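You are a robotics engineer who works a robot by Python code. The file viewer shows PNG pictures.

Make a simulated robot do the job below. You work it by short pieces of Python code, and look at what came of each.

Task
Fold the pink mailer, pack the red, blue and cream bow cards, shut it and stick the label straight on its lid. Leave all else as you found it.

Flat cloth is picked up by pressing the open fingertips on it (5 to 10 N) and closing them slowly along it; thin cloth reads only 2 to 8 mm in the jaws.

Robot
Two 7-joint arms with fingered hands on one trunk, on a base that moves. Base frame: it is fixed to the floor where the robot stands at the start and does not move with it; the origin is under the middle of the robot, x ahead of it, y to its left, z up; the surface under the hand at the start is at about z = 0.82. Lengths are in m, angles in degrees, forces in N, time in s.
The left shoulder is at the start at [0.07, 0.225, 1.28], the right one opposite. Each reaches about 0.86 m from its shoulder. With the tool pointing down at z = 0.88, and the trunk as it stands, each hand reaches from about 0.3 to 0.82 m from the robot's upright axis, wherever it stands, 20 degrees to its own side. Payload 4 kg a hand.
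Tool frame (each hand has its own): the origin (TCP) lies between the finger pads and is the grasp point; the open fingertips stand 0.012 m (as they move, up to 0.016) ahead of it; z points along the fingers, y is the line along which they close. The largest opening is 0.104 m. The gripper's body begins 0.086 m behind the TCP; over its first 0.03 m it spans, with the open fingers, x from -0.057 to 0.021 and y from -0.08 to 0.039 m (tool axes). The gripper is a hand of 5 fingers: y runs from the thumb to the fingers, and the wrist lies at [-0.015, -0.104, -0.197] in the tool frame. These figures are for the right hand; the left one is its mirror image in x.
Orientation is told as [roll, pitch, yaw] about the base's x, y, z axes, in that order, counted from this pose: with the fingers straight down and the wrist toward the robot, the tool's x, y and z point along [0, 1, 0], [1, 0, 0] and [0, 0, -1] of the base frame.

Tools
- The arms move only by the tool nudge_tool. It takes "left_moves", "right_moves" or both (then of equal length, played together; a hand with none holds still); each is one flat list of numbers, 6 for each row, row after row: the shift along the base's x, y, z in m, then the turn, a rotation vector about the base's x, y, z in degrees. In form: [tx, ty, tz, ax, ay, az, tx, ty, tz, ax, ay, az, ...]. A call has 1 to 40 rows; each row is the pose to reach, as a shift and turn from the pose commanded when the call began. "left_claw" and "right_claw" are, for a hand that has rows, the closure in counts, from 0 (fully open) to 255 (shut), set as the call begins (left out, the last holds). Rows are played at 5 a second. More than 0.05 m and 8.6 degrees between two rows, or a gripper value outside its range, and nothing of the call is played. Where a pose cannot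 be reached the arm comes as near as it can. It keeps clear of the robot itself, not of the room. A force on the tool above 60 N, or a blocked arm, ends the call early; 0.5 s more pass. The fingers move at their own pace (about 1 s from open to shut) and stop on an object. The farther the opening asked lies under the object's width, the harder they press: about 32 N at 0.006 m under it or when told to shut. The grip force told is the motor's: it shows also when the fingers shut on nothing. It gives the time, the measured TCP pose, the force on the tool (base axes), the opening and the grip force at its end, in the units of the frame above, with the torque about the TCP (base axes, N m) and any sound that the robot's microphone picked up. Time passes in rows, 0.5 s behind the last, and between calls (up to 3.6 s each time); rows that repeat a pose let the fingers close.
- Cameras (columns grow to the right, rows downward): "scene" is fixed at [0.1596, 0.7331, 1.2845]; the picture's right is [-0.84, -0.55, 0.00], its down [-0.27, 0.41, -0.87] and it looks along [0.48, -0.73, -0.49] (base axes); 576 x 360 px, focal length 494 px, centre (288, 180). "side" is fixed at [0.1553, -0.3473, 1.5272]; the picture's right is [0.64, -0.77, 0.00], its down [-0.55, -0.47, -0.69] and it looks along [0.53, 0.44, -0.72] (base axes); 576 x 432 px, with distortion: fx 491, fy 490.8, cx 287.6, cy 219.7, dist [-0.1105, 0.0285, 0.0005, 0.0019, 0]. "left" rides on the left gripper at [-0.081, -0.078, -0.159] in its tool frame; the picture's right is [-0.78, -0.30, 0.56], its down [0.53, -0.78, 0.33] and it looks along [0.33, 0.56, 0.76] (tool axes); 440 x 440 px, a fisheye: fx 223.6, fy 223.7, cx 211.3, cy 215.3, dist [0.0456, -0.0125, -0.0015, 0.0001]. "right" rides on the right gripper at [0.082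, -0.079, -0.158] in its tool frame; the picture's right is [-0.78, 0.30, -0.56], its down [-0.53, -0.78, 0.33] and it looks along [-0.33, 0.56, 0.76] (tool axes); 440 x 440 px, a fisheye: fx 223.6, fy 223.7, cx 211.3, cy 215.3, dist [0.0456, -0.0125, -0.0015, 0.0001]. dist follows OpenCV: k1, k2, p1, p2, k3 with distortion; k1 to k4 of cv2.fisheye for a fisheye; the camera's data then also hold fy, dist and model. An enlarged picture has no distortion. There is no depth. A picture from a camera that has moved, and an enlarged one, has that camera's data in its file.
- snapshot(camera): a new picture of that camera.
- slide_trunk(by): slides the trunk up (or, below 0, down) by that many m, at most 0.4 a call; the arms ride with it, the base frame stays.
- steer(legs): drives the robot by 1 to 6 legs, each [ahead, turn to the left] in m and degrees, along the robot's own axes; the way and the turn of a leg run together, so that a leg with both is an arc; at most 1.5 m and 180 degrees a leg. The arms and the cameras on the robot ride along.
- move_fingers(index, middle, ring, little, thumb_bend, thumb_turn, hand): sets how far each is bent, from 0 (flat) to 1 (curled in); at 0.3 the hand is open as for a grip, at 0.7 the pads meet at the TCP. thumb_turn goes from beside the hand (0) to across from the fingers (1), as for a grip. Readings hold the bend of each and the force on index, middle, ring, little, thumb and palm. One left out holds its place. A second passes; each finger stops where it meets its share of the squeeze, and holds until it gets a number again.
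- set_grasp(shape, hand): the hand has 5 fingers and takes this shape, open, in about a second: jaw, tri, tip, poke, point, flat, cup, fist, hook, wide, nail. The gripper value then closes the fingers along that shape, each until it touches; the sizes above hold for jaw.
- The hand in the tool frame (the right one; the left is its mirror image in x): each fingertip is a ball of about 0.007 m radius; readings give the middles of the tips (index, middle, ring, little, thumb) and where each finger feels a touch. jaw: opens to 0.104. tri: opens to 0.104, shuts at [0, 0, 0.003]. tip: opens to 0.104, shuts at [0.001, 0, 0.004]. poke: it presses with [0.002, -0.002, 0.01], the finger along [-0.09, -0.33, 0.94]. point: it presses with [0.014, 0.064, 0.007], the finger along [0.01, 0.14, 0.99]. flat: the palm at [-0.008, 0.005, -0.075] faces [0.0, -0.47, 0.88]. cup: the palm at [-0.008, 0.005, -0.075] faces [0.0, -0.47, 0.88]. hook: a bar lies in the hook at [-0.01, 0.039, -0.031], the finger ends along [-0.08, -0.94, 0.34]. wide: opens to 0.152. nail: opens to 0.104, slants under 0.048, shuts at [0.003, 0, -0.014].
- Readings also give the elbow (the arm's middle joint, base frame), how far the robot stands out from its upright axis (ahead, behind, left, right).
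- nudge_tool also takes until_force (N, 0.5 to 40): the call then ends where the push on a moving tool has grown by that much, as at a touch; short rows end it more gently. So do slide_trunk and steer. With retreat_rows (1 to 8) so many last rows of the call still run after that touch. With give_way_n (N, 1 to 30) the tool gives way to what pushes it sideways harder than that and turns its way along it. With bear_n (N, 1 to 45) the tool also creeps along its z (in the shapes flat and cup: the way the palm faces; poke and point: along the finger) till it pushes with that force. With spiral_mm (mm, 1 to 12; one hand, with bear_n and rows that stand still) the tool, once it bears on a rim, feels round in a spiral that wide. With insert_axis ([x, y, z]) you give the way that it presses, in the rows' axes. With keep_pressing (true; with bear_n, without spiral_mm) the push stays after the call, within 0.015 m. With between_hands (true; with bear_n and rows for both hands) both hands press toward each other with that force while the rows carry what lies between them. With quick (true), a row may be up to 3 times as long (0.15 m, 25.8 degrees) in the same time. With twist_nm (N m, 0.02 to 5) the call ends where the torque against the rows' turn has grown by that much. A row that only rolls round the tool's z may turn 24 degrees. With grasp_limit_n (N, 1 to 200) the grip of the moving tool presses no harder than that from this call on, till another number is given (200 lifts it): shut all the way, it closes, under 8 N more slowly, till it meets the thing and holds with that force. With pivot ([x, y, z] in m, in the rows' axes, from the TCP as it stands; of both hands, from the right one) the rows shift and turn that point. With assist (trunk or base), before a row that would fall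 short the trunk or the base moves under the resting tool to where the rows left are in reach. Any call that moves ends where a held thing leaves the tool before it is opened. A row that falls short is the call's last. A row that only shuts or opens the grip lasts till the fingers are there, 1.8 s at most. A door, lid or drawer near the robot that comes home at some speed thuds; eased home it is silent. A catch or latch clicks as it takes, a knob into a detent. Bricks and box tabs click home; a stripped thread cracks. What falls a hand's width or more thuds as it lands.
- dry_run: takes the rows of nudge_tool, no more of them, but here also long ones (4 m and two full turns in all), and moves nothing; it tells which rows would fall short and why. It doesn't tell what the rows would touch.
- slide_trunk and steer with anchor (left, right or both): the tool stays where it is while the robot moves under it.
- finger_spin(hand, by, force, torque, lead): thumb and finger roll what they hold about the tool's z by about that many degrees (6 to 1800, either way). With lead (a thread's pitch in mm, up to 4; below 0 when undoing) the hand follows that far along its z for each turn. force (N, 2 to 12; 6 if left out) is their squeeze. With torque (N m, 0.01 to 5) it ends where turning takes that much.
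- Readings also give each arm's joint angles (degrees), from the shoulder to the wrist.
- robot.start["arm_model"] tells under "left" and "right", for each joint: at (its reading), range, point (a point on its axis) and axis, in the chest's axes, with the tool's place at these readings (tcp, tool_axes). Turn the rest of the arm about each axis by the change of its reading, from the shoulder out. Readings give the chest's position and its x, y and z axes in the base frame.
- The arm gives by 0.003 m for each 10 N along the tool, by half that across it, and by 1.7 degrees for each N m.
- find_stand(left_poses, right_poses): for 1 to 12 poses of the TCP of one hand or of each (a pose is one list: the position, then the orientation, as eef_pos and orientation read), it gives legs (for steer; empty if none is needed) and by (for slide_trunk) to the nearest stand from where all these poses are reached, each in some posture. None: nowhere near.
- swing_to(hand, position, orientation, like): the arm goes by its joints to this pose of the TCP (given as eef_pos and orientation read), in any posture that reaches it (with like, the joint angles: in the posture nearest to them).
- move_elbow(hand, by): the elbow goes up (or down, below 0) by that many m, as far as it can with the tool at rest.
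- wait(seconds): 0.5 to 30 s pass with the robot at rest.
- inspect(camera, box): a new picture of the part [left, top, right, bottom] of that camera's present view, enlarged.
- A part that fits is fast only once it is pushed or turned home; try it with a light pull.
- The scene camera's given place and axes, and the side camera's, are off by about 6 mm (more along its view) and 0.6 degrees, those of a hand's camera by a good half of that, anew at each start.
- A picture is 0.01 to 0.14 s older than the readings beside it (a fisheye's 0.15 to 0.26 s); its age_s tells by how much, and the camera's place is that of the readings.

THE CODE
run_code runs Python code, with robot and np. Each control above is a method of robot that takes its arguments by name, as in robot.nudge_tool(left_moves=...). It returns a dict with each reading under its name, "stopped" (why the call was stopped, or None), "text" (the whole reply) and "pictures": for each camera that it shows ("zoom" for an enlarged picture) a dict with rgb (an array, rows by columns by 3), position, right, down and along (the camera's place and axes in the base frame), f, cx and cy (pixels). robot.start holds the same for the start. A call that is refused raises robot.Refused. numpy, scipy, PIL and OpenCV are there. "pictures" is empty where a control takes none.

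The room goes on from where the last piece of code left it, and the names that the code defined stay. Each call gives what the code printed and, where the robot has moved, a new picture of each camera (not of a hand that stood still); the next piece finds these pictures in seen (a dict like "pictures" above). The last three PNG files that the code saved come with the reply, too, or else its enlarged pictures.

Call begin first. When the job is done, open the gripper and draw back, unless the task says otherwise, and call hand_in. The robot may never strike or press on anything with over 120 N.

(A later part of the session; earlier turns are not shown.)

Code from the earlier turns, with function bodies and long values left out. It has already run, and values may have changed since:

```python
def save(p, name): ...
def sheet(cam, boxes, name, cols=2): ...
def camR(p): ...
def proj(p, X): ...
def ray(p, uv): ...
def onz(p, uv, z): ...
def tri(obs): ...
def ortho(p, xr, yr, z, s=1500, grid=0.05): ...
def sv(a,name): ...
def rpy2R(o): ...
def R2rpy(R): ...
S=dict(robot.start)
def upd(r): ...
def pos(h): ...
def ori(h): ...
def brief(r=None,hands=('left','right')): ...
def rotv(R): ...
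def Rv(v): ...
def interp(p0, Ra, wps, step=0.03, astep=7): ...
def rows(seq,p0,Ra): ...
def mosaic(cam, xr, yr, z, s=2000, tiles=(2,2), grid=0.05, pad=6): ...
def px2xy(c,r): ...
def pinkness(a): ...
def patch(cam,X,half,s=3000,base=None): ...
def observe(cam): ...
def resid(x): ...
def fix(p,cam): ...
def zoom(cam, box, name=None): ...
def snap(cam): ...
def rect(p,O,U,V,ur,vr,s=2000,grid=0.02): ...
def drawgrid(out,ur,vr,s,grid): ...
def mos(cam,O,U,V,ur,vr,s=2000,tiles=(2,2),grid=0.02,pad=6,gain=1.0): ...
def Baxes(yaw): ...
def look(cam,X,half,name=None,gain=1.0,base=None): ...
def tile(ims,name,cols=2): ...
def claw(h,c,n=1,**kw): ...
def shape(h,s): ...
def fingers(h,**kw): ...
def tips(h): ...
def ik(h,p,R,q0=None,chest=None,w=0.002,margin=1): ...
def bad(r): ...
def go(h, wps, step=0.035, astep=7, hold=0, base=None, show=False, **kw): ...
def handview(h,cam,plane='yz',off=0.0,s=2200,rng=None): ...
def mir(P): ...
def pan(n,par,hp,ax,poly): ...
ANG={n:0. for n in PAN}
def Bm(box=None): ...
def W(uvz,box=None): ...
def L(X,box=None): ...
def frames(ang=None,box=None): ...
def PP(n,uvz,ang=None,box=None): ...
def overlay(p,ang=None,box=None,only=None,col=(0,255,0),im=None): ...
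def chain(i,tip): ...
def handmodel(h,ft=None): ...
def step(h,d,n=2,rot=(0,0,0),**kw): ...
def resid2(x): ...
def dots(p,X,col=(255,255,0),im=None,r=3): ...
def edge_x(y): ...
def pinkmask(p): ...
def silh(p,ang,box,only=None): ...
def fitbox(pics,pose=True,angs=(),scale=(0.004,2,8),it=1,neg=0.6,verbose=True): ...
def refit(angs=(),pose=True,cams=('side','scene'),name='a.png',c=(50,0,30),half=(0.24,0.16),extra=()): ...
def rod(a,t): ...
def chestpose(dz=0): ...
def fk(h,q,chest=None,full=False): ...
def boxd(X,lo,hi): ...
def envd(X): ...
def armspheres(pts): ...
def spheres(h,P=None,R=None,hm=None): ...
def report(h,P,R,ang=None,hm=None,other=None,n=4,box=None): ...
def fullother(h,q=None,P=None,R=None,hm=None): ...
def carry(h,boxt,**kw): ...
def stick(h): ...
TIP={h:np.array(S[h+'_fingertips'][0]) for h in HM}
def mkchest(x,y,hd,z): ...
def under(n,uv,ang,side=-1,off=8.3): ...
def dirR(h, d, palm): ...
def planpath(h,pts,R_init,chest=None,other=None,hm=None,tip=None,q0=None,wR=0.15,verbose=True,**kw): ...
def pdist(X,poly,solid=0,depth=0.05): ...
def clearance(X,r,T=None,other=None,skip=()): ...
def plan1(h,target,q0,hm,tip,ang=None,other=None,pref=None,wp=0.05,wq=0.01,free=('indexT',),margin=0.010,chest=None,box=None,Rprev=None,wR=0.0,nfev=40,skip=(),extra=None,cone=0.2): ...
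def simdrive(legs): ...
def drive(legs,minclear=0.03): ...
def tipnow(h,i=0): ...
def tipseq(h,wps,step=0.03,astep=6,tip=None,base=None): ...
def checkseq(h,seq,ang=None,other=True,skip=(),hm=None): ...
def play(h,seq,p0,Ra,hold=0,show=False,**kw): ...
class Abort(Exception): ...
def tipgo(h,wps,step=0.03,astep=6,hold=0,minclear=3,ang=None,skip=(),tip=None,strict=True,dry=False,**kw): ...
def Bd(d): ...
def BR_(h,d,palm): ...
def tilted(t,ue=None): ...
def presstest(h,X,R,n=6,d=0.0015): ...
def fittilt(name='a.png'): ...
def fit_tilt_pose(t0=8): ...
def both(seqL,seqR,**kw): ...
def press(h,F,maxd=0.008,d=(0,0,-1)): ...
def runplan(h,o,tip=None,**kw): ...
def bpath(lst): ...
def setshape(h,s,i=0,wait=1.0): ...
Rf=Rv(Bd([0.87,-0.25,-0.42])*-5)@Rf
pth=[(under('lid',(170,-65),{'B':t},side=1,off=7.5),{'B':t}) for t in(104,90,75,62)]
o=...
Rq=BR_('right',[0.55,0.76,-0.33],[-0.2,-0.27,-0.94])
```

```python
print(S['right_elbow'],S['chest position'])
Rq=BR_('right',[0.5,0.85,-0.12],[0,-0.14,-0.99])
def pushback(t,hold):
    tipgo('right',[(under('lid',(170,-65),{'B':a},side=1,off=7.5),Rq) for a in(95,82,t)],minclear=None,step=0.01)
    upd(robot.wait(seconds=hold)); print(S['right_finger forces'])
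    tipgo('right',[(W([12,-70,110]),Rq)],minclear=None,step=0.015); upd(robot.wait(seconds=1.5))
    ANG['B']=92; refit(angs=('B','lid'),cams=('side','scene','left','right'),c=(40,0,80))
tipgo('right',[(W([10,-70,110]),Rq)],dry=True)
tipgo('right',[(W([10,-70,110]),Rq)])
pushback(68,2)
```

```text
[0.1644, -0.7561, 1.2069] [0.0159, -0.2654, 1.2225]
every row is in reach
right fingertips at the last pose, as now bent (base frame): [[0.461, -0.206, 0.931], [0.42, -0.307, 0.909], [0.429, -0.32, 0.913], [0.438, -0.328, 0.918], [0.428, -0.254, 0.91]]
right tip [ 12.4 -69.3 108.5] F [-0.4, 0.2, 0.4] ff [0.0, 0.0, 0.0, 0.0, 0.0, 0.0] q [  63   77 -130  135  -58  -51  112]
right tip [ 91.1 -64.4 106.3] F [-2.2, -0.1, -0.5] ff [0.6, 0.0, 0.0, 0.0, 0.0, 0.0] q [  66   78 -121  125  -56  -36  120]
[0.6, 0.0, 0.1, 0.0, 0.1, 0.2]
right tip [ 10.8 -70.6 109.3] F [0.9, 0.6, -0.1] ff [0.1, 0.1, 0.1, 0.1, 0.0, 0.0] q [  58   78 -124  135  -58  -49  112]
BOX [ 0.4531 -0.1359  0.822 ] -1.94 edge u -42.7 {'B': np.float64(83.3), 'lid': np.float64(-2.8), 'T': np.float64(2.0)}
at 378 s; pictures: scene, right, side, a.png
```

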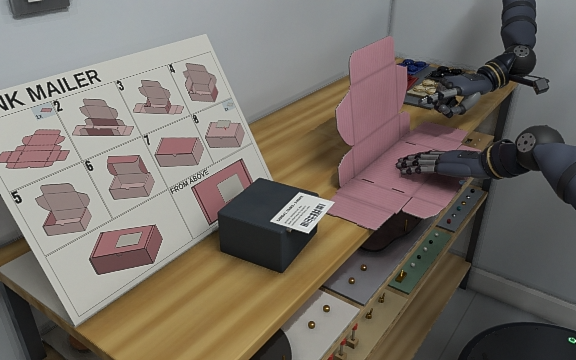

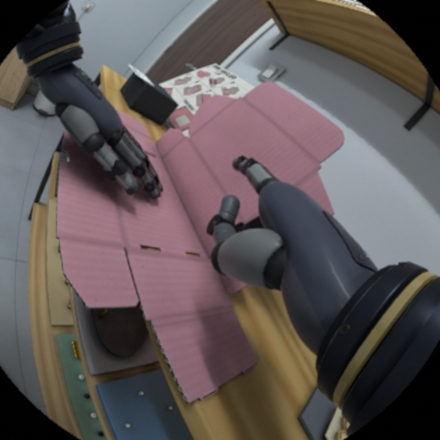

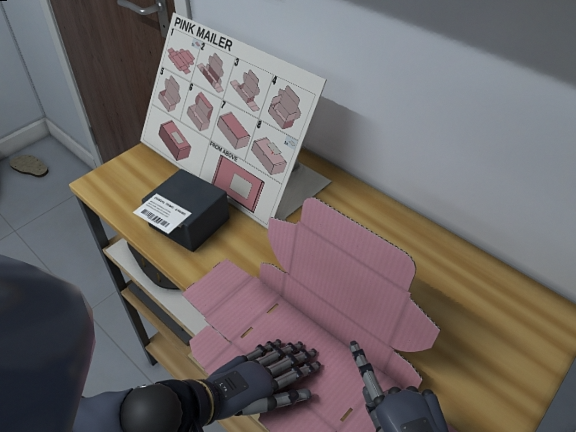

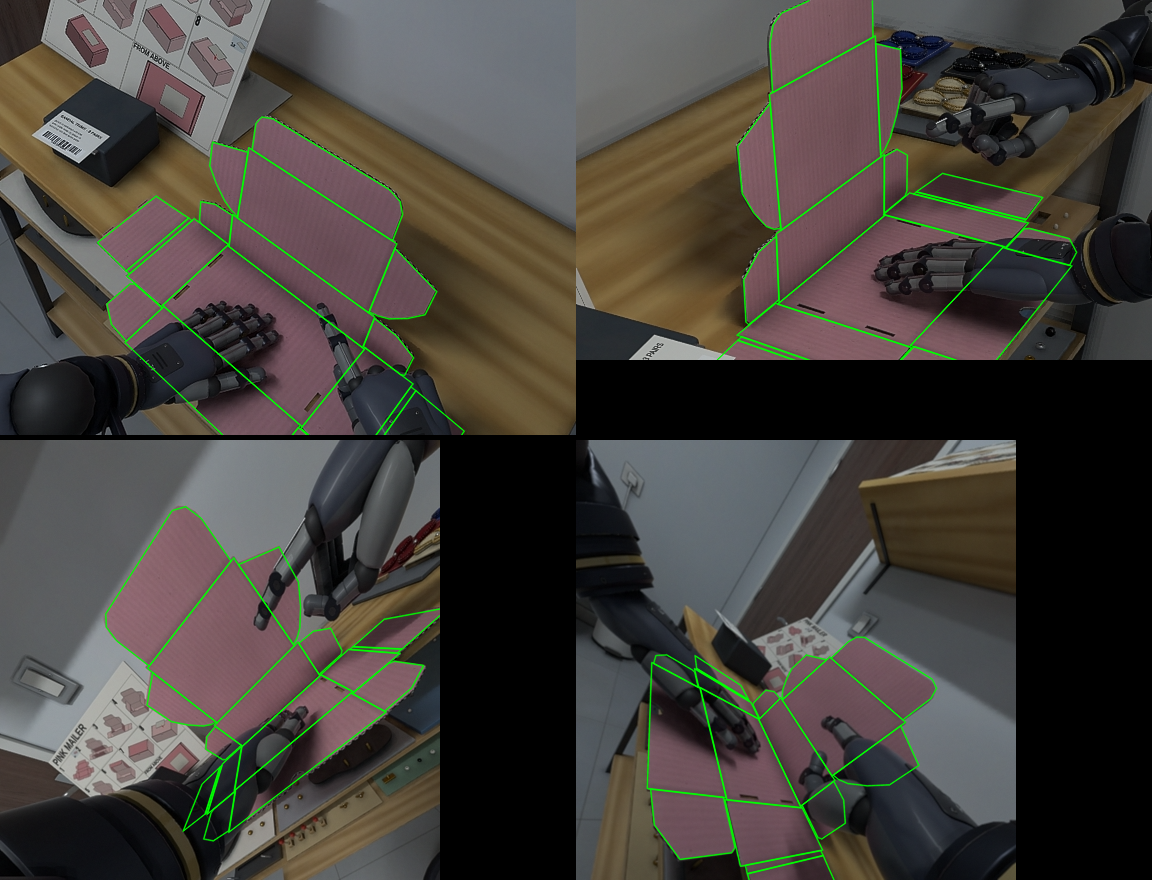

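```python
ANG.update(B=82.5,lid=-1.5,T=2)
tipgo('right',[(W([0,-110,130]),Rq)])
step('left',[0,0,0.02],2); step('left',[0,0,0.02],2)
tipgo('left',[(W([-50,60,90]),Rf)])
setshape('left','poke'); setshape('right','poke')
st=(-0.07,-0.14,-2,1.25); CH=mkchest(*st)
SOLID={n:-1 for n in('B','lid','DL','T','base')}
oh,c=planpath('left',[(W([15,10,8.3]),{'F':125})],Rv([0,0,-70])@rpy2R([0,-10,0]),CH); print(np.round(R2rpy(oh[0][2])),np.round(oh[0][2]@[0.09,-0.33,0.94],2))
_,_,J=fk('left',oh[0][0],CH,True); X_,r_,_=spheres('left',oh[0][1],oh[0][2]); A_,ra_=armspheres(J); OT=(np.r_[X_,A_],np.r_[r_,ra_])
SOLID={n:1 for n in('F','FR','FL')}
pth=[(under('F',(-59-50,-30),{'F':t},off=7.5),{'F':t}) for t in(-12,10,30,50,70,90,110,125)]
for R_ in(Rv([0,0,50])@rpy2R([0,-110,0]),Rv([0,0,30])@rpy2R([0,-100,0])@Rv([0,0,70])):
    o,c=planpath('right',pth,R_,CH,other=OT,wR=0.1); print(c,[np.round(x[2]@[-0.09,-0.33,0.94],2) for x in o[::3]])
SOLID={}
```

```text
right tip [  -0.9 -108.4  129.9] F [-0.4, 0.6, 0.7] ff [0.0, 0.1, 0.0, 0.0, 0.0, 0.0] q [  57   89 -125  139  -66  -44  115]
left tip [-63.4  38.   95.3] F [0.5, -0.3, 0.3] ff [0.1, 0.0, 0.0, 0.1, 0.1, 0.1] q [ 17  41 -60 137  11 -63  37]
left poke [[-0.0016, 0.0012, 0.0033], [0.0095, -0.0034, -0.0465], [0.0249, -0.007, -0.0541], [0.0372, -0.0079, -0.0628], [-0.0078, -0.0025, -0.0411]]
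right poke [[0.0026, 0.0006, 0.0031], [-0.0092, -0.0032, -0.0465], [-0.0249, -0.0065, -0.055], [-0.0375, -0.0082, -0.0618], [0.0059, -0.0031, -0.0407]]
{'F': 125} tip [15. 10.  8.] dir [ 0.03 -0.79 -0.61] palm [ 0.19  0.61 -0.77] q [ 44  23 -57  80  72 -64 -60] err 0 c 0 indexT-base 0; indexT-table 2; index2-base 5; index2-table 7
[ 10.   2. -97.] [ 0.29  0.32 -0.9 ]
{'F': -12} tip [-106.  -30.  -18.] dir [-0.2   0.88  0.44] palm [ 0.9  -0.01  0.43] q [ 21   7 -56  23 -14 103 -77] err 0 c 4 indexT-F -0; index2-F 1; ring2-F 11; middle2-F 11
{'F': 10} tip [-110.  -30.    1.] dir [-0.21  0.87  0.44] palm [ 0.9  -0.01  0.43] q [ 18  12 -56  38 -13  96 -75] err 0 c 0 indexT-F -0; index2-F 3
{'F': 30} tip [-106.  -30.   19.] dir [-0.21  0.87  0.45] palm [ 0.9  -0.01  0.43] q [ 17  15 -55  45 -12  92 -73] err 0 c 0 indexT-F -0; index2-F 5
{'F': 50} tip [-97. -30.  33.] dir [-0.21  0.87  0.45] palm [ 0.9  -0.01  0.43] q [ 17  17 -55  49 -12  89 -71] err 0 c 0 indexT-F -0; index2-F 6
{'F': 70} tip [-83. -30.  44.] dir [-0.07  0.86  0.5 ] palm [ 0.92 -0.13  0.36] q [ 13  17 -51  56  -8  82 -71] err 0 c 0 indexT-F -0; index2-F 6
{'F': 90} tip [-67. -30.  50.] dir [0.13 0.86 0.5 ] palm [ 0.93 -0.28  0.25] q [  7  18 -47  66  -3  69 -73] err 0 c 1 indexT-F -0; index2-F 5
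{'F': 110} tip [-49. -30.  50.] dir [0.32 0.85 0.42] palm [ 0.9  -0.42  0.15] q [  2  18 -44  75   1  53 -77] err 0 c 1 indexT-F -0; index2-F 4; thumb1-F 11
{'F': 125} tip [-36. -30.  45.] dir [0.45 0.83 0.32] palm [ 0.86 -0.5   0.09] q [ -1  17 -41  82   2  39 -80] err 0 c 0 indexT-F -0; index2-F 3; thumb2-F 10
6.6789633143990494 [array([0.77, 0.19, 0.61]), array([0.76, 0.19, 0.62]), array([ 0.91, -0.2 ,  0.35])]
{'F': -12} tip [-106.  -30.  -18.] dir [ 0.92 -0.2   0.32] palm [0.07 0.93 0.37] q [  3   0 -55  43  47  82  75] err 0 c 1 indexT-F -0; index2-F 1
{'F': 10} tip [-110.  -30.    1.] dir [ 0.92 -0.21  0.33] palm [0.07 0.92 0.39] q [  2   4 -58  51  51  81  71] err 0 c 0 indexT-F -0; index2-F 1
{'F': 30} tip [-106.  -30.   19.] dir [ 0.92 -0.22  0.32] palm [0.08 0.91 0.41] q [  1   5 -57  57  51  79  69] err 0 c 0 indexT-F -0; index2-F 1
{'F': 50} tip [-97. -30.  33.] dir [ 0.92 -0.25  0.31] palm [0.11 0.9  0.42] q [  1   5 -56  61  53  77  67] err 0 c 0 indexT-F -0; index2-F 1
{'F': 70} tip [-83. -30.  44.] dir [ 0.91 -0.31  0.29] palm [0.16 0.88 0.44] q [  1   4 -54  63  55  75  64] err 0 c 0 indexT-F -0; index2-F 1; middle1-F 10
{'F': 90} tip [-67. -30.  50.] dir [ 0.87 -0.45  0.18] palm [0.35 0.84 0.41] q [  4   4 -61  68  73  80  49] err 0 c 1 indexT-F -0; index2-F 1; middle1-F 9; ring1-F 10
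{'F': 110} tip [-49. -30.  50.] dir [ 0.83 -0.56 -0.03] palm [0.54 0.8  0.25] q [  6   4 -64  79  93  81  27] err 0 c 2 indexT-F -0; index2-F 2; ring1-F 9; ring1-base 11
{'F': 125} tip [-36. -30.  45.] dir [ 0.76 -0.63 -0.17] palm [0.64 0.76 0.07] q [  7   2 -62  84 105  84  11] err 0 c 1 indexT-F -0; index2-F 2; ring1-F 9; ring1-base 11
4.2349027691916055 [array([0.41, 0.83, 0.37]), array([0.44, 0.8 , 0.42]), array([0.8 , 0.59, 0.14])]
at 386 s; pictures: scene, right, left, side
```

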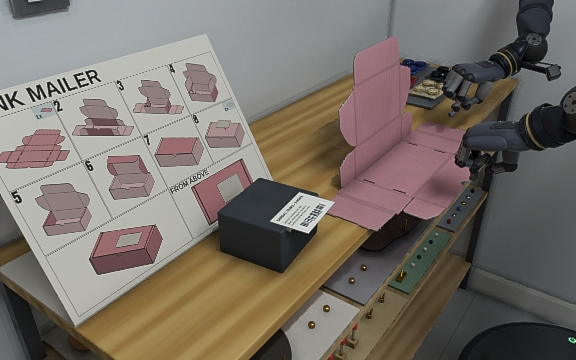

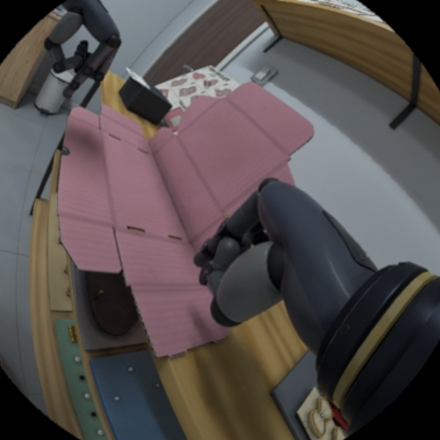

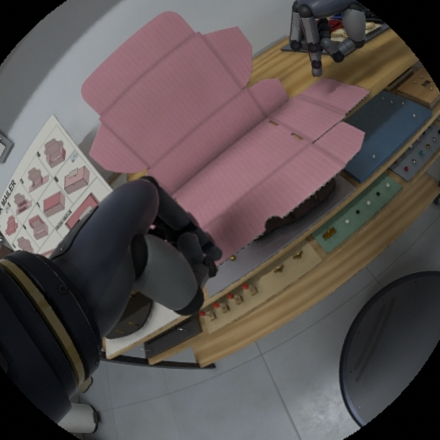

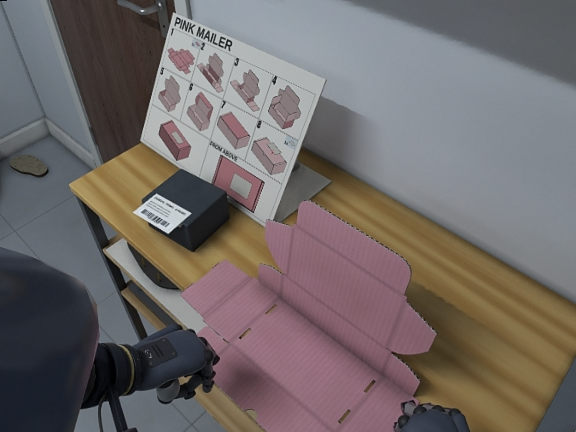

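```python
def robpose(): 
    x0,y0,h0=S['robot x, y, heading']; return np.array([x0,y0,0]),Rv([0,0,h0])
def parkpose(h,z=None):
    o_,R_=robpose(); sg=1 if h=='left' else -1
    R=R_@rpy2R([0,-25,0]); P=o_+R_@[0.50,0.2*sg,0]; P[2]=S['chest position'][2]-0.27 if z is None else z
    return P,R
def safego(h,wps,minclear=8,**kw): return tipgo(h,[(np.asarray(P)+R@TIP[h],R) for P,R in wps],minclear=minclear,step=0.04,astep=7.5,**kw)
def trunk(z):
    d=z-S['chest position'][2]
    if abs(d)>0.005:
        for h in('left','right'):
            sv_=dict(SOLID); SOLID.clear(); c=checkseq(h,[(pos(h)+[0,0,d*t],ori(h)) for t in(0.25,0.5,0.75,1)],other=False); SOLID.update(sv_)
            if c[0][0]<8: raise Abort('trunk '+h+str(c[:3]))
        r=upd(robot.slide_trunk(by=float(d))); print('chest',S['chest position'],r['stopped'])
def legs_to(x,y,hd,back=None):
    x0,y0,h0=S['robot x, y, heading']; a=np.degrees(np.arctan2(y-y0,x-x0)); d=np.hypot(x-x0,y-y0); wrap=lambda t:(t+180)%360-180
    if back is None: back=abs(wrap(a-h0))+abs(wrap(hd-a))>abs(wrap(a+180-h0))+abs(wrap(hd-a-180))
    if back: a+=180; d=-d
    return [[0,wrap(a-h0)],[d,0],[0,wrap(hd-a)]]
trunk(1.42)
safego('left',[parkpose('left')]); safego('right',[parkpose('right')])
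print(S['right_elbow'],S['left_elbow'],S['stands out'])
drive(legs_to(-0.07,-0.14,-2))
```

```text
chest [0.0189, -0.2669, 1.4189] None
left tip [-105.2  285.3  324.1] F [-1.0, 0.3, 0.2] ff [0.1, 0.0, 0.0, 0.0, 0.1, 0.0] q [ 16  47 -37 134  -2 -72  58]
right tip [102.5 -55.3 328. ] F [-1.1, -1.1, 1.2] ff [0.0, 0.0, 0.0, 0.0, 0.1, 0.1] q [  74   62 -103  135    0  -72   96]
[0.4745, -0.5892, 1.3681] [-0.0786, 0.2078, 1.2008] [0.527, 0.27, 0.535, 0.574]
end -0.07 -0.14 -2.0 {'table': 0.319, 'block': 0.241, 'board': 0.212, 'cards': 0.28, 'wall': -0.038, 'shelf': 0.115, 'box': 0.085, 'base': 0.105}
NOT DRIVEN
at 393 s; pictures: scene, right, left, side
```

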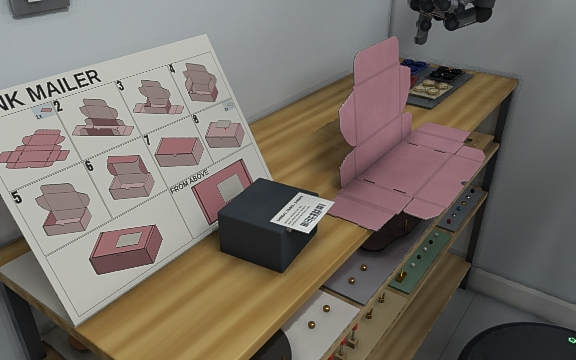

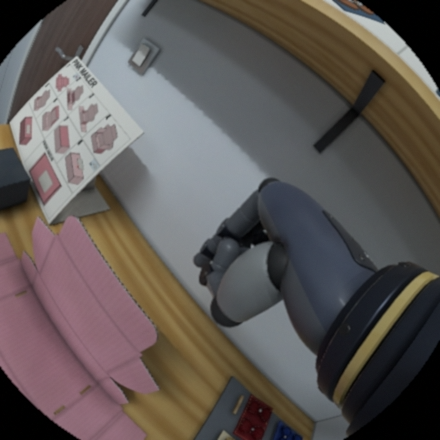

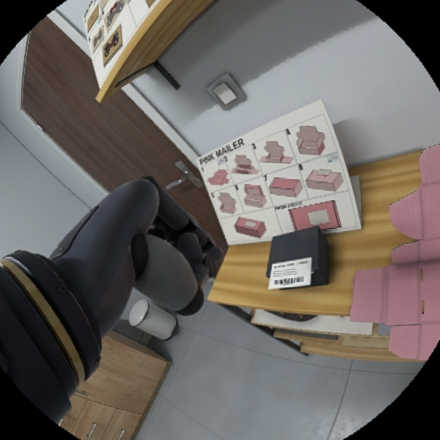

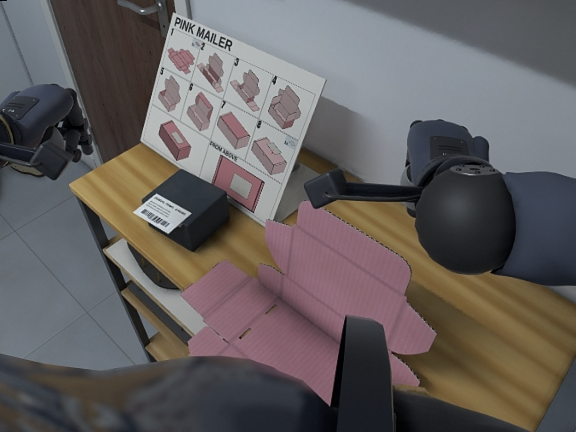

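```python
pl=fix(seen['left'],'left'); pr=fix(seen['right'],'right')
# shelf: bracket foot on the wall and the shelf's lower front edge
def onplane(p,uv,n,d):
    D=ray(p,uv); o=np.asarray(p['position']); t=(d-o@n)/(D@n); return o+D*t[:,None]
nw=np.array([1,-0.0417,0])
for dw in(0.87,0.89): print(dw,onplane(pr,[[317,149],[352,113]],nw,dw),onplane(pl,[[178,86],[156,66]],nw,dw))
r=upd(robot.move_elbow(hand='right',by=-0.2)); print(S['right_elbow'],S['right_joint angles'])
drive([[-0.17,0],[0,45],[0.215,0],[0,-76.5]])
print(S['left_elbow'],S['right_elbow'])
```

```text
0.87 [[ 0.8621 -0.1893  1.2953]
 [ 0.8622 -0.188   1.3986]] [[0.8883 0.4382 1.3027]
 [0.8887 0.4476 1.3999]]
0.89 [[ 0.8821 -0.1891  1.2966]
 [ 0.8822 -0.1878  1.4044]] [[0.9089 0.4527 1.3043]
 [0.9093 0.4623 1.4046]]
[0.3468, -0.5773, 1.1684] [9.1, 40.5, -27.1, 134.6, -0.7, -72.1, 48.0]
end -0.071 -0.143 -2.0 {'table': 0.295, 'block': 0.241, 'board': 0.259, 'cards': 0.295, 'wall': 0.125, 'shelf': 0.144, 'box': 0.086, 'base': 0.117}
[-0.0721, -0.141, -2.0] None
[0.0952, 0.3127, 1.2042] [0.0413, -0.5781, 1.1732]
at 403 s; pictures: scene, right, left, side
```

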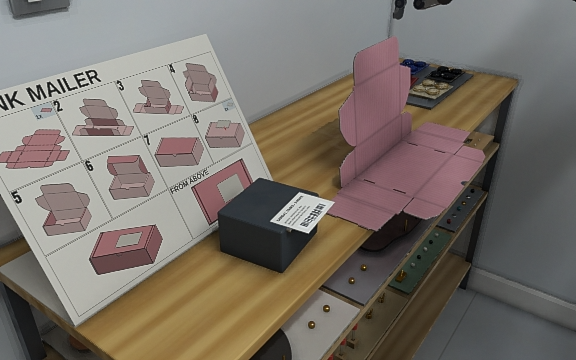

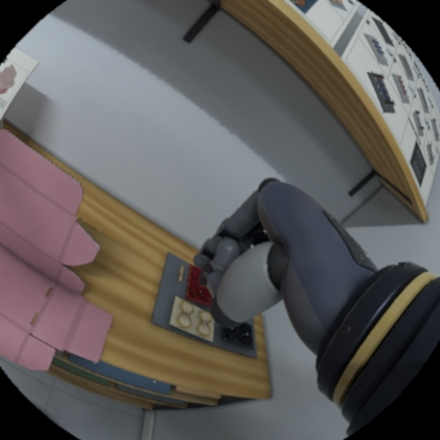

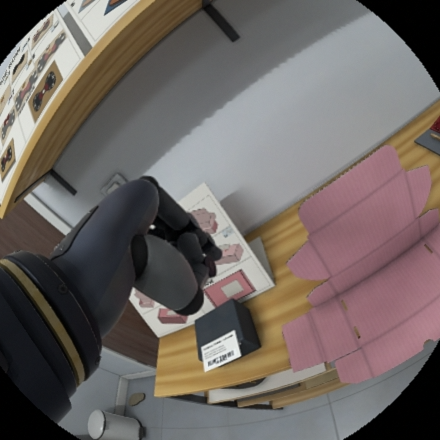

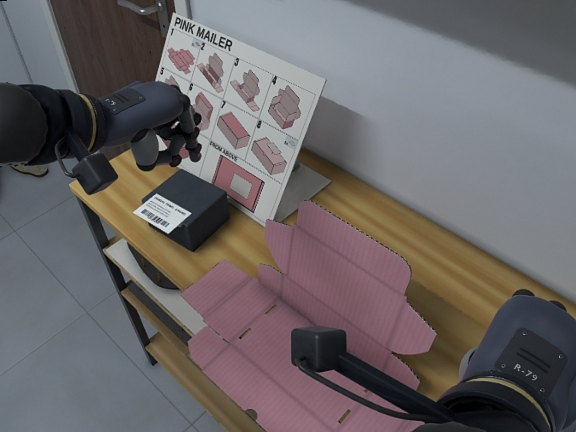

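```python
refit(angs=('B','lid'),cams=('side','scene','left','right'),c=(40,0,60),name='b.png')
trunk(1.23)
FP={'left':np.array([0.09,-0.33,0.94]),'right':np.array([-0.09,-0.33,0.94])}
def pokeR(h,fd,back):
    # finger along fd (box axes); tool +y (thumb->fingers) as near as may be to 'back'
    f=FP[h]/np.linalg.norm(FP[h]); n=np.array([0,1.,0]); n-=f*(n@f); n/=np.linalg.norm(n)
    d=Bd(fd); d/=np.linalg.norm(d); m=Bd(back); m=m-d*(m@d); m/=np.linalg.norm(m)
    return np.c_[d,m,np.cross(d,m)]@np.c_[f,n,np.cross(f,n)].T
Rh=pokeR('left',[0.08,0.05,-1],[0.1,-1,0])
for t in(122,128): print(report('left',W([5,15,8.3])-Rh@TIP['left'],Rh,{'F':t},n=10))
SOLID={n:-1 for n in('B','lid','DL','T','base')}
oh,c=planpath('left',[(W([5,15,8.3]),{'F':124})],Rh,q0=S['left_joint angles'],pref=Rh,wp=0.3); Rh=oh[0][2]; print(np.round(Rh@FP['left']@Bm(),2))
SOLID={}
tipgo('left',[(W([-20,120,130]),Rh),(W([5,15,90]),Rh),(W([5,15,14]),Rh)])
tipgo('left',[(W([5,15,7]),Rh)],minclear=None,step=0.003); press('left',18,maxd=0.012)
```

```text
BOX [ 0.4496 -0.1343  0.822 ] -1.89 edge u -39.2 {'B': np.float64(83.5), 'lid': np.float64(-0.9), 'T': 2}
chest [-0.0737, -0.1404, 1.2307] None
indexT-base 0; indexT-table 2; thumb0-F 6; index2-base 6; palm-lid 8; index2-table 8; little0-lid 10; palm-DL 11; little0-B 11
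indexT-base 0; thumb0-F 0; indexT-table 2; index2-base 6; palm-lid 8; index2-table 8; little0-lid 10; palm-DL 11; little0-B 11; thumbT-F 11
{'F': 124} tip [ 5. 15.  8.] dir [-0.04 -0.83 -0.55] palm [ 0.15  0.54 -0.83] q [ 37  19 -40  81  70 -76 -66] err 0 c 24 indexT-base 0; indexT-table 2; index2-base 5; index2-table 7
[ 0.22  0.26 -0.94]
left tip [ 4.5 14.4 11.8] F [0.4, -0.3, -0.2] ff [0.0, 0.1, 0.0, 0.0, 0.0, 0.1] q [ 52  29 -66  82  88 -60 -62]
left tip [ 4.6 17.6  7.9] F [0.4, -0.9, 2.9] ff [2.9, 0.0, 0.0, 0.0, 0.0, 0.1] q [ 51  29 -66  81  88 -60 -62]
left press [ 2.5 15.3  9.1] [-0.1, -6.8, 18.5] [18.4, 0.1, 0.0, 0.0, 0.0, 0.1] 0.0117
at 420 s; pictures: scene, right, left, side, b.png
```

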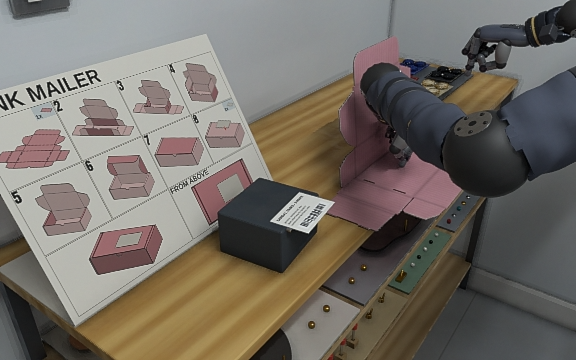

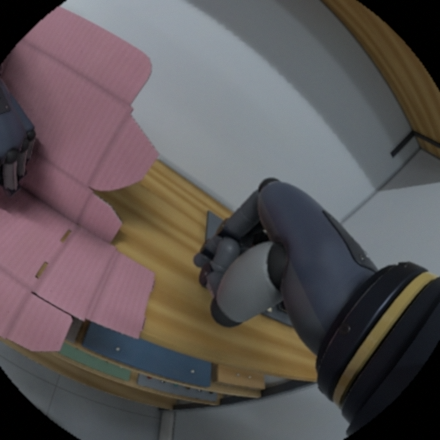

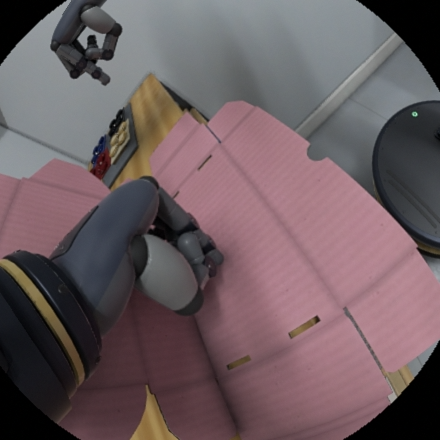

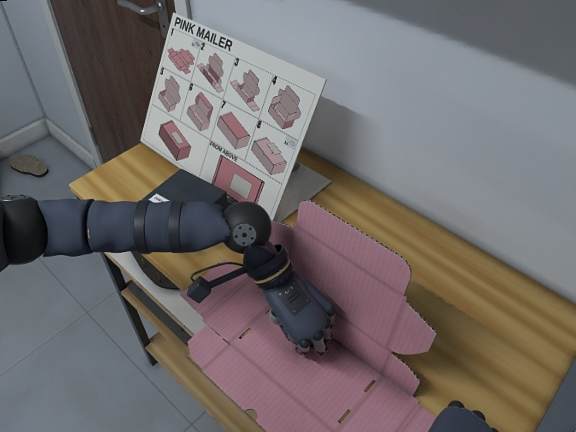

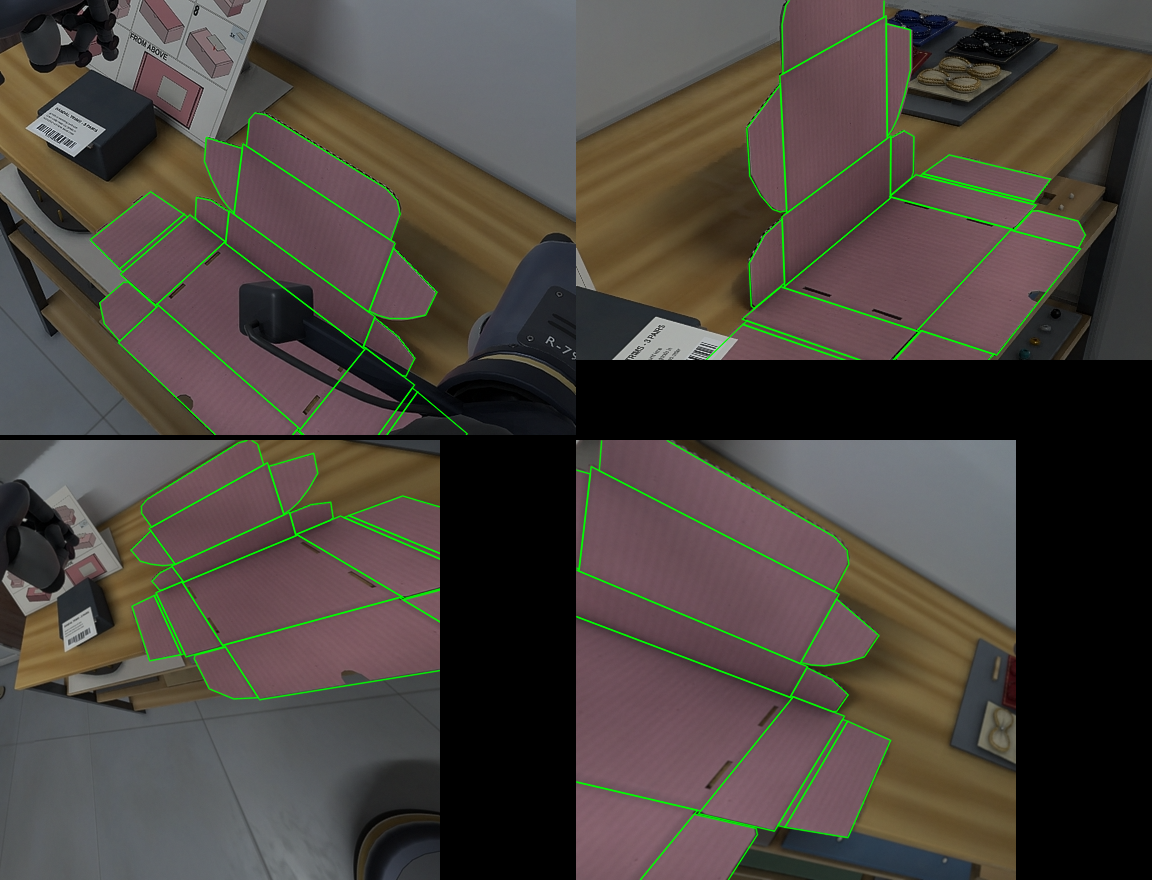

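```python
def press(h,F,n=8,maxd=0.02,kz=1700,kl=2200):
    tot=0; step(h,[0,0,0],2)
    for k in range(n):
        f=np.array(S.get(h+'_mean force',S[h+'_wrist_force']))
        if abs(f[2]-F)<0.1*F+0.3 and np.hypot(f[0],f[1])<0.08*F+0.4: break
        d=np.r_[np.clip(f[:2]/kl,-0.002,0.002) if f[2]>1.5 else [0,0],np.clip((f[2]-F)/kz,-0.003,0.003)]; tot-=d[2]
        if tot>maxd: break
        step(h,d,3)
    print(h,'press',np.round(L(tipnow(h)),1),S.get(h+'_mean force'),S[h+'_finger forces'],round(tot,4))
press('left',18)
refit(cams=('side','left','right'),c=(0,0,30),name='b.png')
OT=fullother('left')
SOLID={n:1 for n in('F','FR','FL')}
pth=[(under('F',(-59-50,-25),{'F':t},off=7.5),{'F':t}) for t in(-15,10,30,50,70,90,108,123)]
of,c=planpath('right',pth,pokeR('right',[0.77,0.19,0.61],[-0.2,0.9,0]),other=OT,wR=0.1)
SOLID={}
print(report('left',pos('left'),ori('left'),{'F':124},n=6))
```

```text
left press [ 6.2 16.6  9.2] [-0.64, -0.79, 18.45] [18.7, 0.1, 0.0, 0.0, 0.0, 0.0] 0.0012
BOX [ 0.4488 -0.1334  0.822 ] -1.95 edge u -38.4 {'B': np.float64(83.5), 'lid': np.float64(-0.9), 'T': 2}
{'F': -15} tip [-105.  -25.  -20.] dir [0.06 0.98 0.19] palm [ 0.81 -0.16  0.56] q [  5  18 -45  63 -20  66 -87] err 0 c 0 indexT-F -0; index2-F 1; thumb2-F 11
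{'F': 10} tip [-110.  -25.    1.] dir [0.06 0.98 0.2 ] palm [ 0.81 -0.16  0.57] q [  3  21 -45  70 -20  62 -86] err 0 c 0 indexT-F -0; index2-F 4
{'F': 30} tip [-106.  -25.   19.] dir [0.06 0.98 0.2 ] palm [ 0.81 -0.16  0.57] q [  3  22 -45  74 -20  60 -84] err 0 c 0 indexT-F -0; index2-F 5
{'F': 50} tip [-97. -25.  33.] dir [0.06 0.98 0.2 ] palm [ 0.81 -0.16  0.57] q [  4  23 -45  77 -20  58 -82] err 0 c 0 indexT-F -0; index2-F 6
{'F': 70} tip [-83. -25.  44.] dir [0.06 0.98 0.2 ] palm [ 0.81 -0.16  0.57] q [  5  23 -44  78 -20  56 -81] err 0 c 0 indexT-F -0; index2-F 5
{'F': 90} tip [-67. -25.  50.] dir [0.16 0.97 0.2 ] palm [ 0.81 -0.24  0.54] q [  4  22 -42  80 -18  50 -82] err 0 c 0 indexT-F -0; index2-F 4; thumb1-F 11
{'F': 108} tip [-51. -25.  50.] dir [0.26 0.95 0.16] palm [ 0.8  -0.3   0.52] q [  2  21 -40  83 -18  43 -83] err 0 c 0 indexT-F -0; index2-F 3; thumb2-F 10
{'F': 123} tip [-38. -25.  46.] dir [0.35 0.93 0.08] palm [ 0.81 -0.35  0.47] q [  0  20 -40  88 -18  32 -82] err 0 c 0 indexT-F -0; index2-F 1; thumb2-F 9
indexT-base 1; indexT-table 3; index2-base 5; index2-table 7; index0-F 11; thumb0-F 12
at 426 s; pictures: scene, left, side, b.png
```

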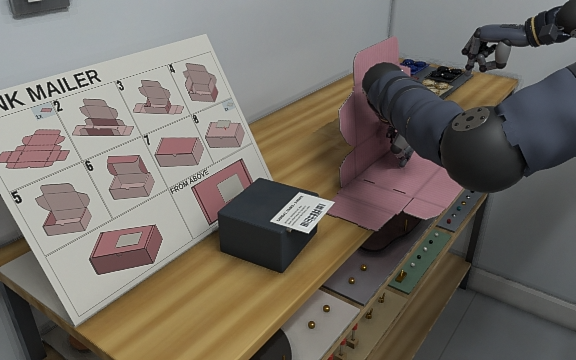

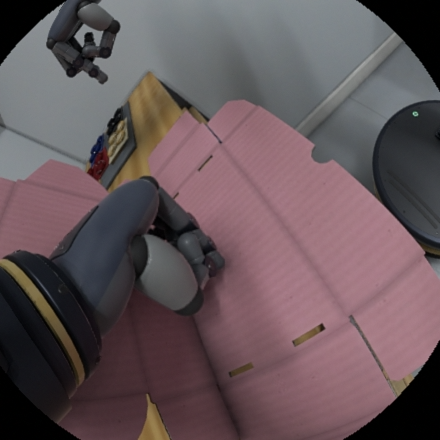

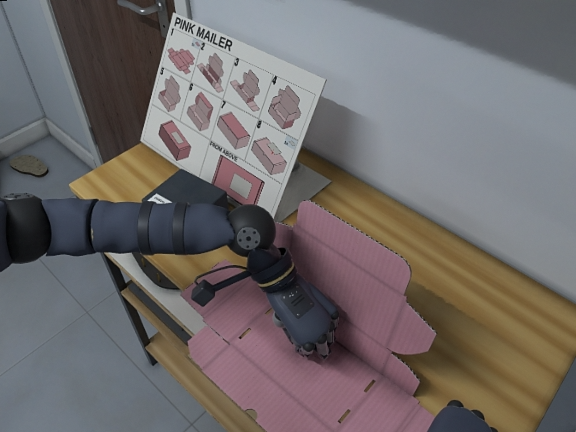

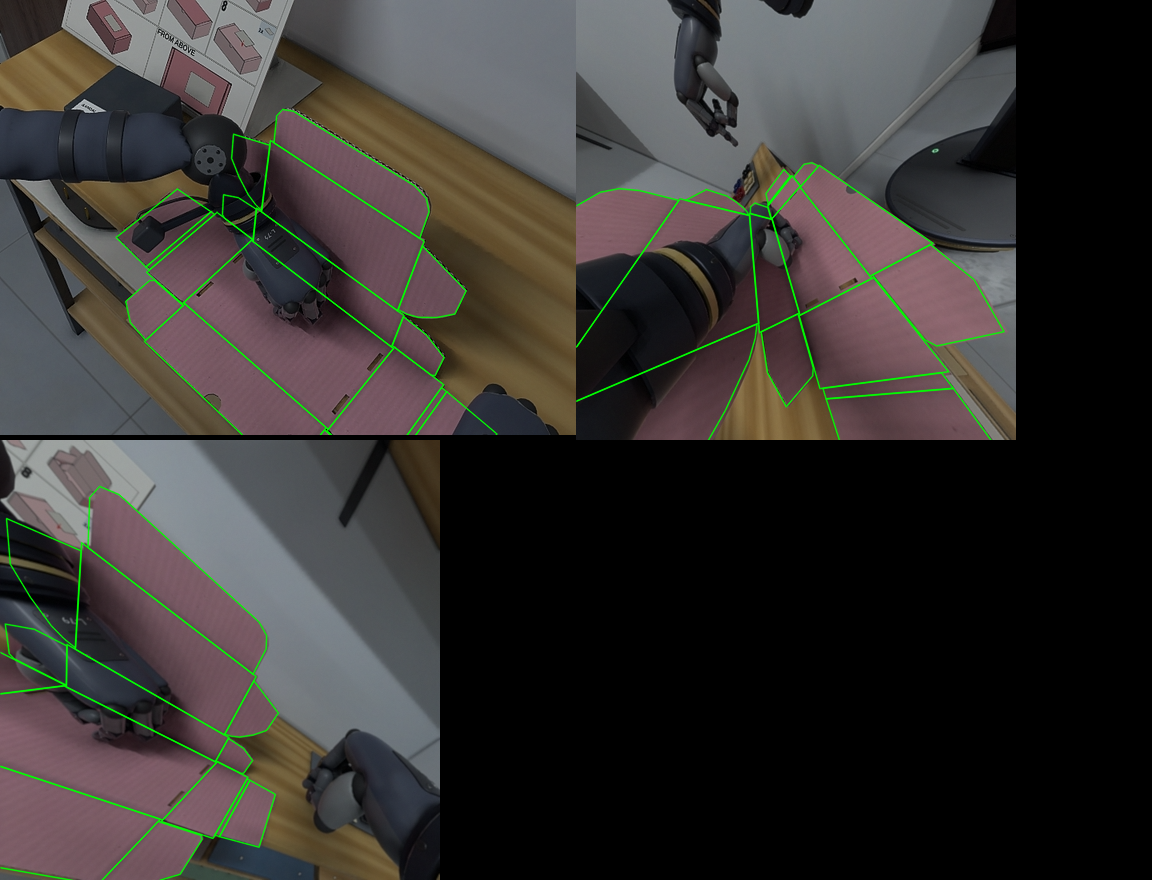

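```python
Rf0=of[0][2]
tipgo('right',[(W([-110,-200,110]),Rv(rotv(Rf0@ori('right').T)*0.5)@ori('right')),(W([-165,-90,20]),Rf0),(W([-160,-25,-25]),Rf0),(W([-106,-25,-22]),Rf0)],minclear=5,step=0.035)
runplan('right',of[:4],step=0.008); brief(None,('left',))
runplan('right',of[4:],step=0.008); brief(None,('left',))
for k in range(3):
    upd(robot.wait(seconds=0.7)); print(S['t'],S['right_finger forces'][0],np.round(L(tipnow('right')),1))
ANG['F']=120
pics=[look(c,W([-40,0,30]),0.14) for c in('side','left','right')]
t_rel=S['t']
tipgo('right',[(W([-60,-25,52]),of[-2][2]),(W([-100,-25,50]),of[-3][2])],minclear=None,step=0.01)
fitbox(pics,True,('F',)); tile([overlay(p) for p in pics],'a.png')
upd(robot.wait(seconds=2)); ANG['F']=90
refit(angs=('F',),pose=False,cams=('side','scene','left','right'),c=(-40,0,30),half=(0.14,0.1),name='b.png')
```

```text
right tip [-103.8  -26.3  -24. ] F [-0.3, -0.6, 0.2] ff [0.0, 0.0, 0.0, 0.1, 0.0, 0.0] q [  31   26 -100   62 -145  -71   64]
right tip [-98.1 -25.   33.4] F [-1.9, -0.4, -5.4] ff [4.9, 0.0, 0.0, 0.0, 0.0, 0.0] q [  35   33  -99   78 -143  -61   62]
t=435.9 stopped=None
 left p=[0.4589, -0.1292, 0.8299] o=[6.8, -2.9, -99.3] F=[-0.1, 0.0, 18.7] open=0.0001 ff=[18.2, 0.0, 0.0, 0.1, 0.0, 0.1]
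right tip [-38.8 -21.1  50.4] F [-4.3, 1.4, 0.6] ff [3.7, 0.0, 0.0, 0.1, 0.0, 0.0] q [  30   34  -87   88 -126  -43   48]
t=438.4 stopped=None
 left p=[0.4589, -0.129, 0.8301] o=[6.6, -3.0, -99.1] F=[2.3, 0.7, 18.1] open=0.0001 ff=[18.5, 0.0, 0.1, 0.1, 0.1, 0.0]
439.1 5.4 [-39.  -22.6  50.7]
439.9 3.7 [-37.7 -25.7  49.8]
440.6 3.0 [-37.8 -27.6  50.8]
right tip [-98.  -24.7  45.8] F [-0.1, 0.0, 0.3] ff [0.0, 0.0, 0.0, 0.0, 0.1, 0.0] q [  32   35  -96   85 -138  -56   55]
BOX [ 0.4491 -0.1336  0.822 ] -2.08 edge u -38.7 {'F': np.float64(117.0), 'B': np.float64(83.5), 'lid': np.float64(-0.9), 'T': 2}
BOX [ 0.4491 -0.1336  0.822 ] -2.08 edge u -38.7 {'F': np.float64(85.5), 'B': np.float64(83.5), 'lid': np.float64(-0.9), 'T': 2}
at 445 s; pictures: scene, right, side, a.png, b.png
```

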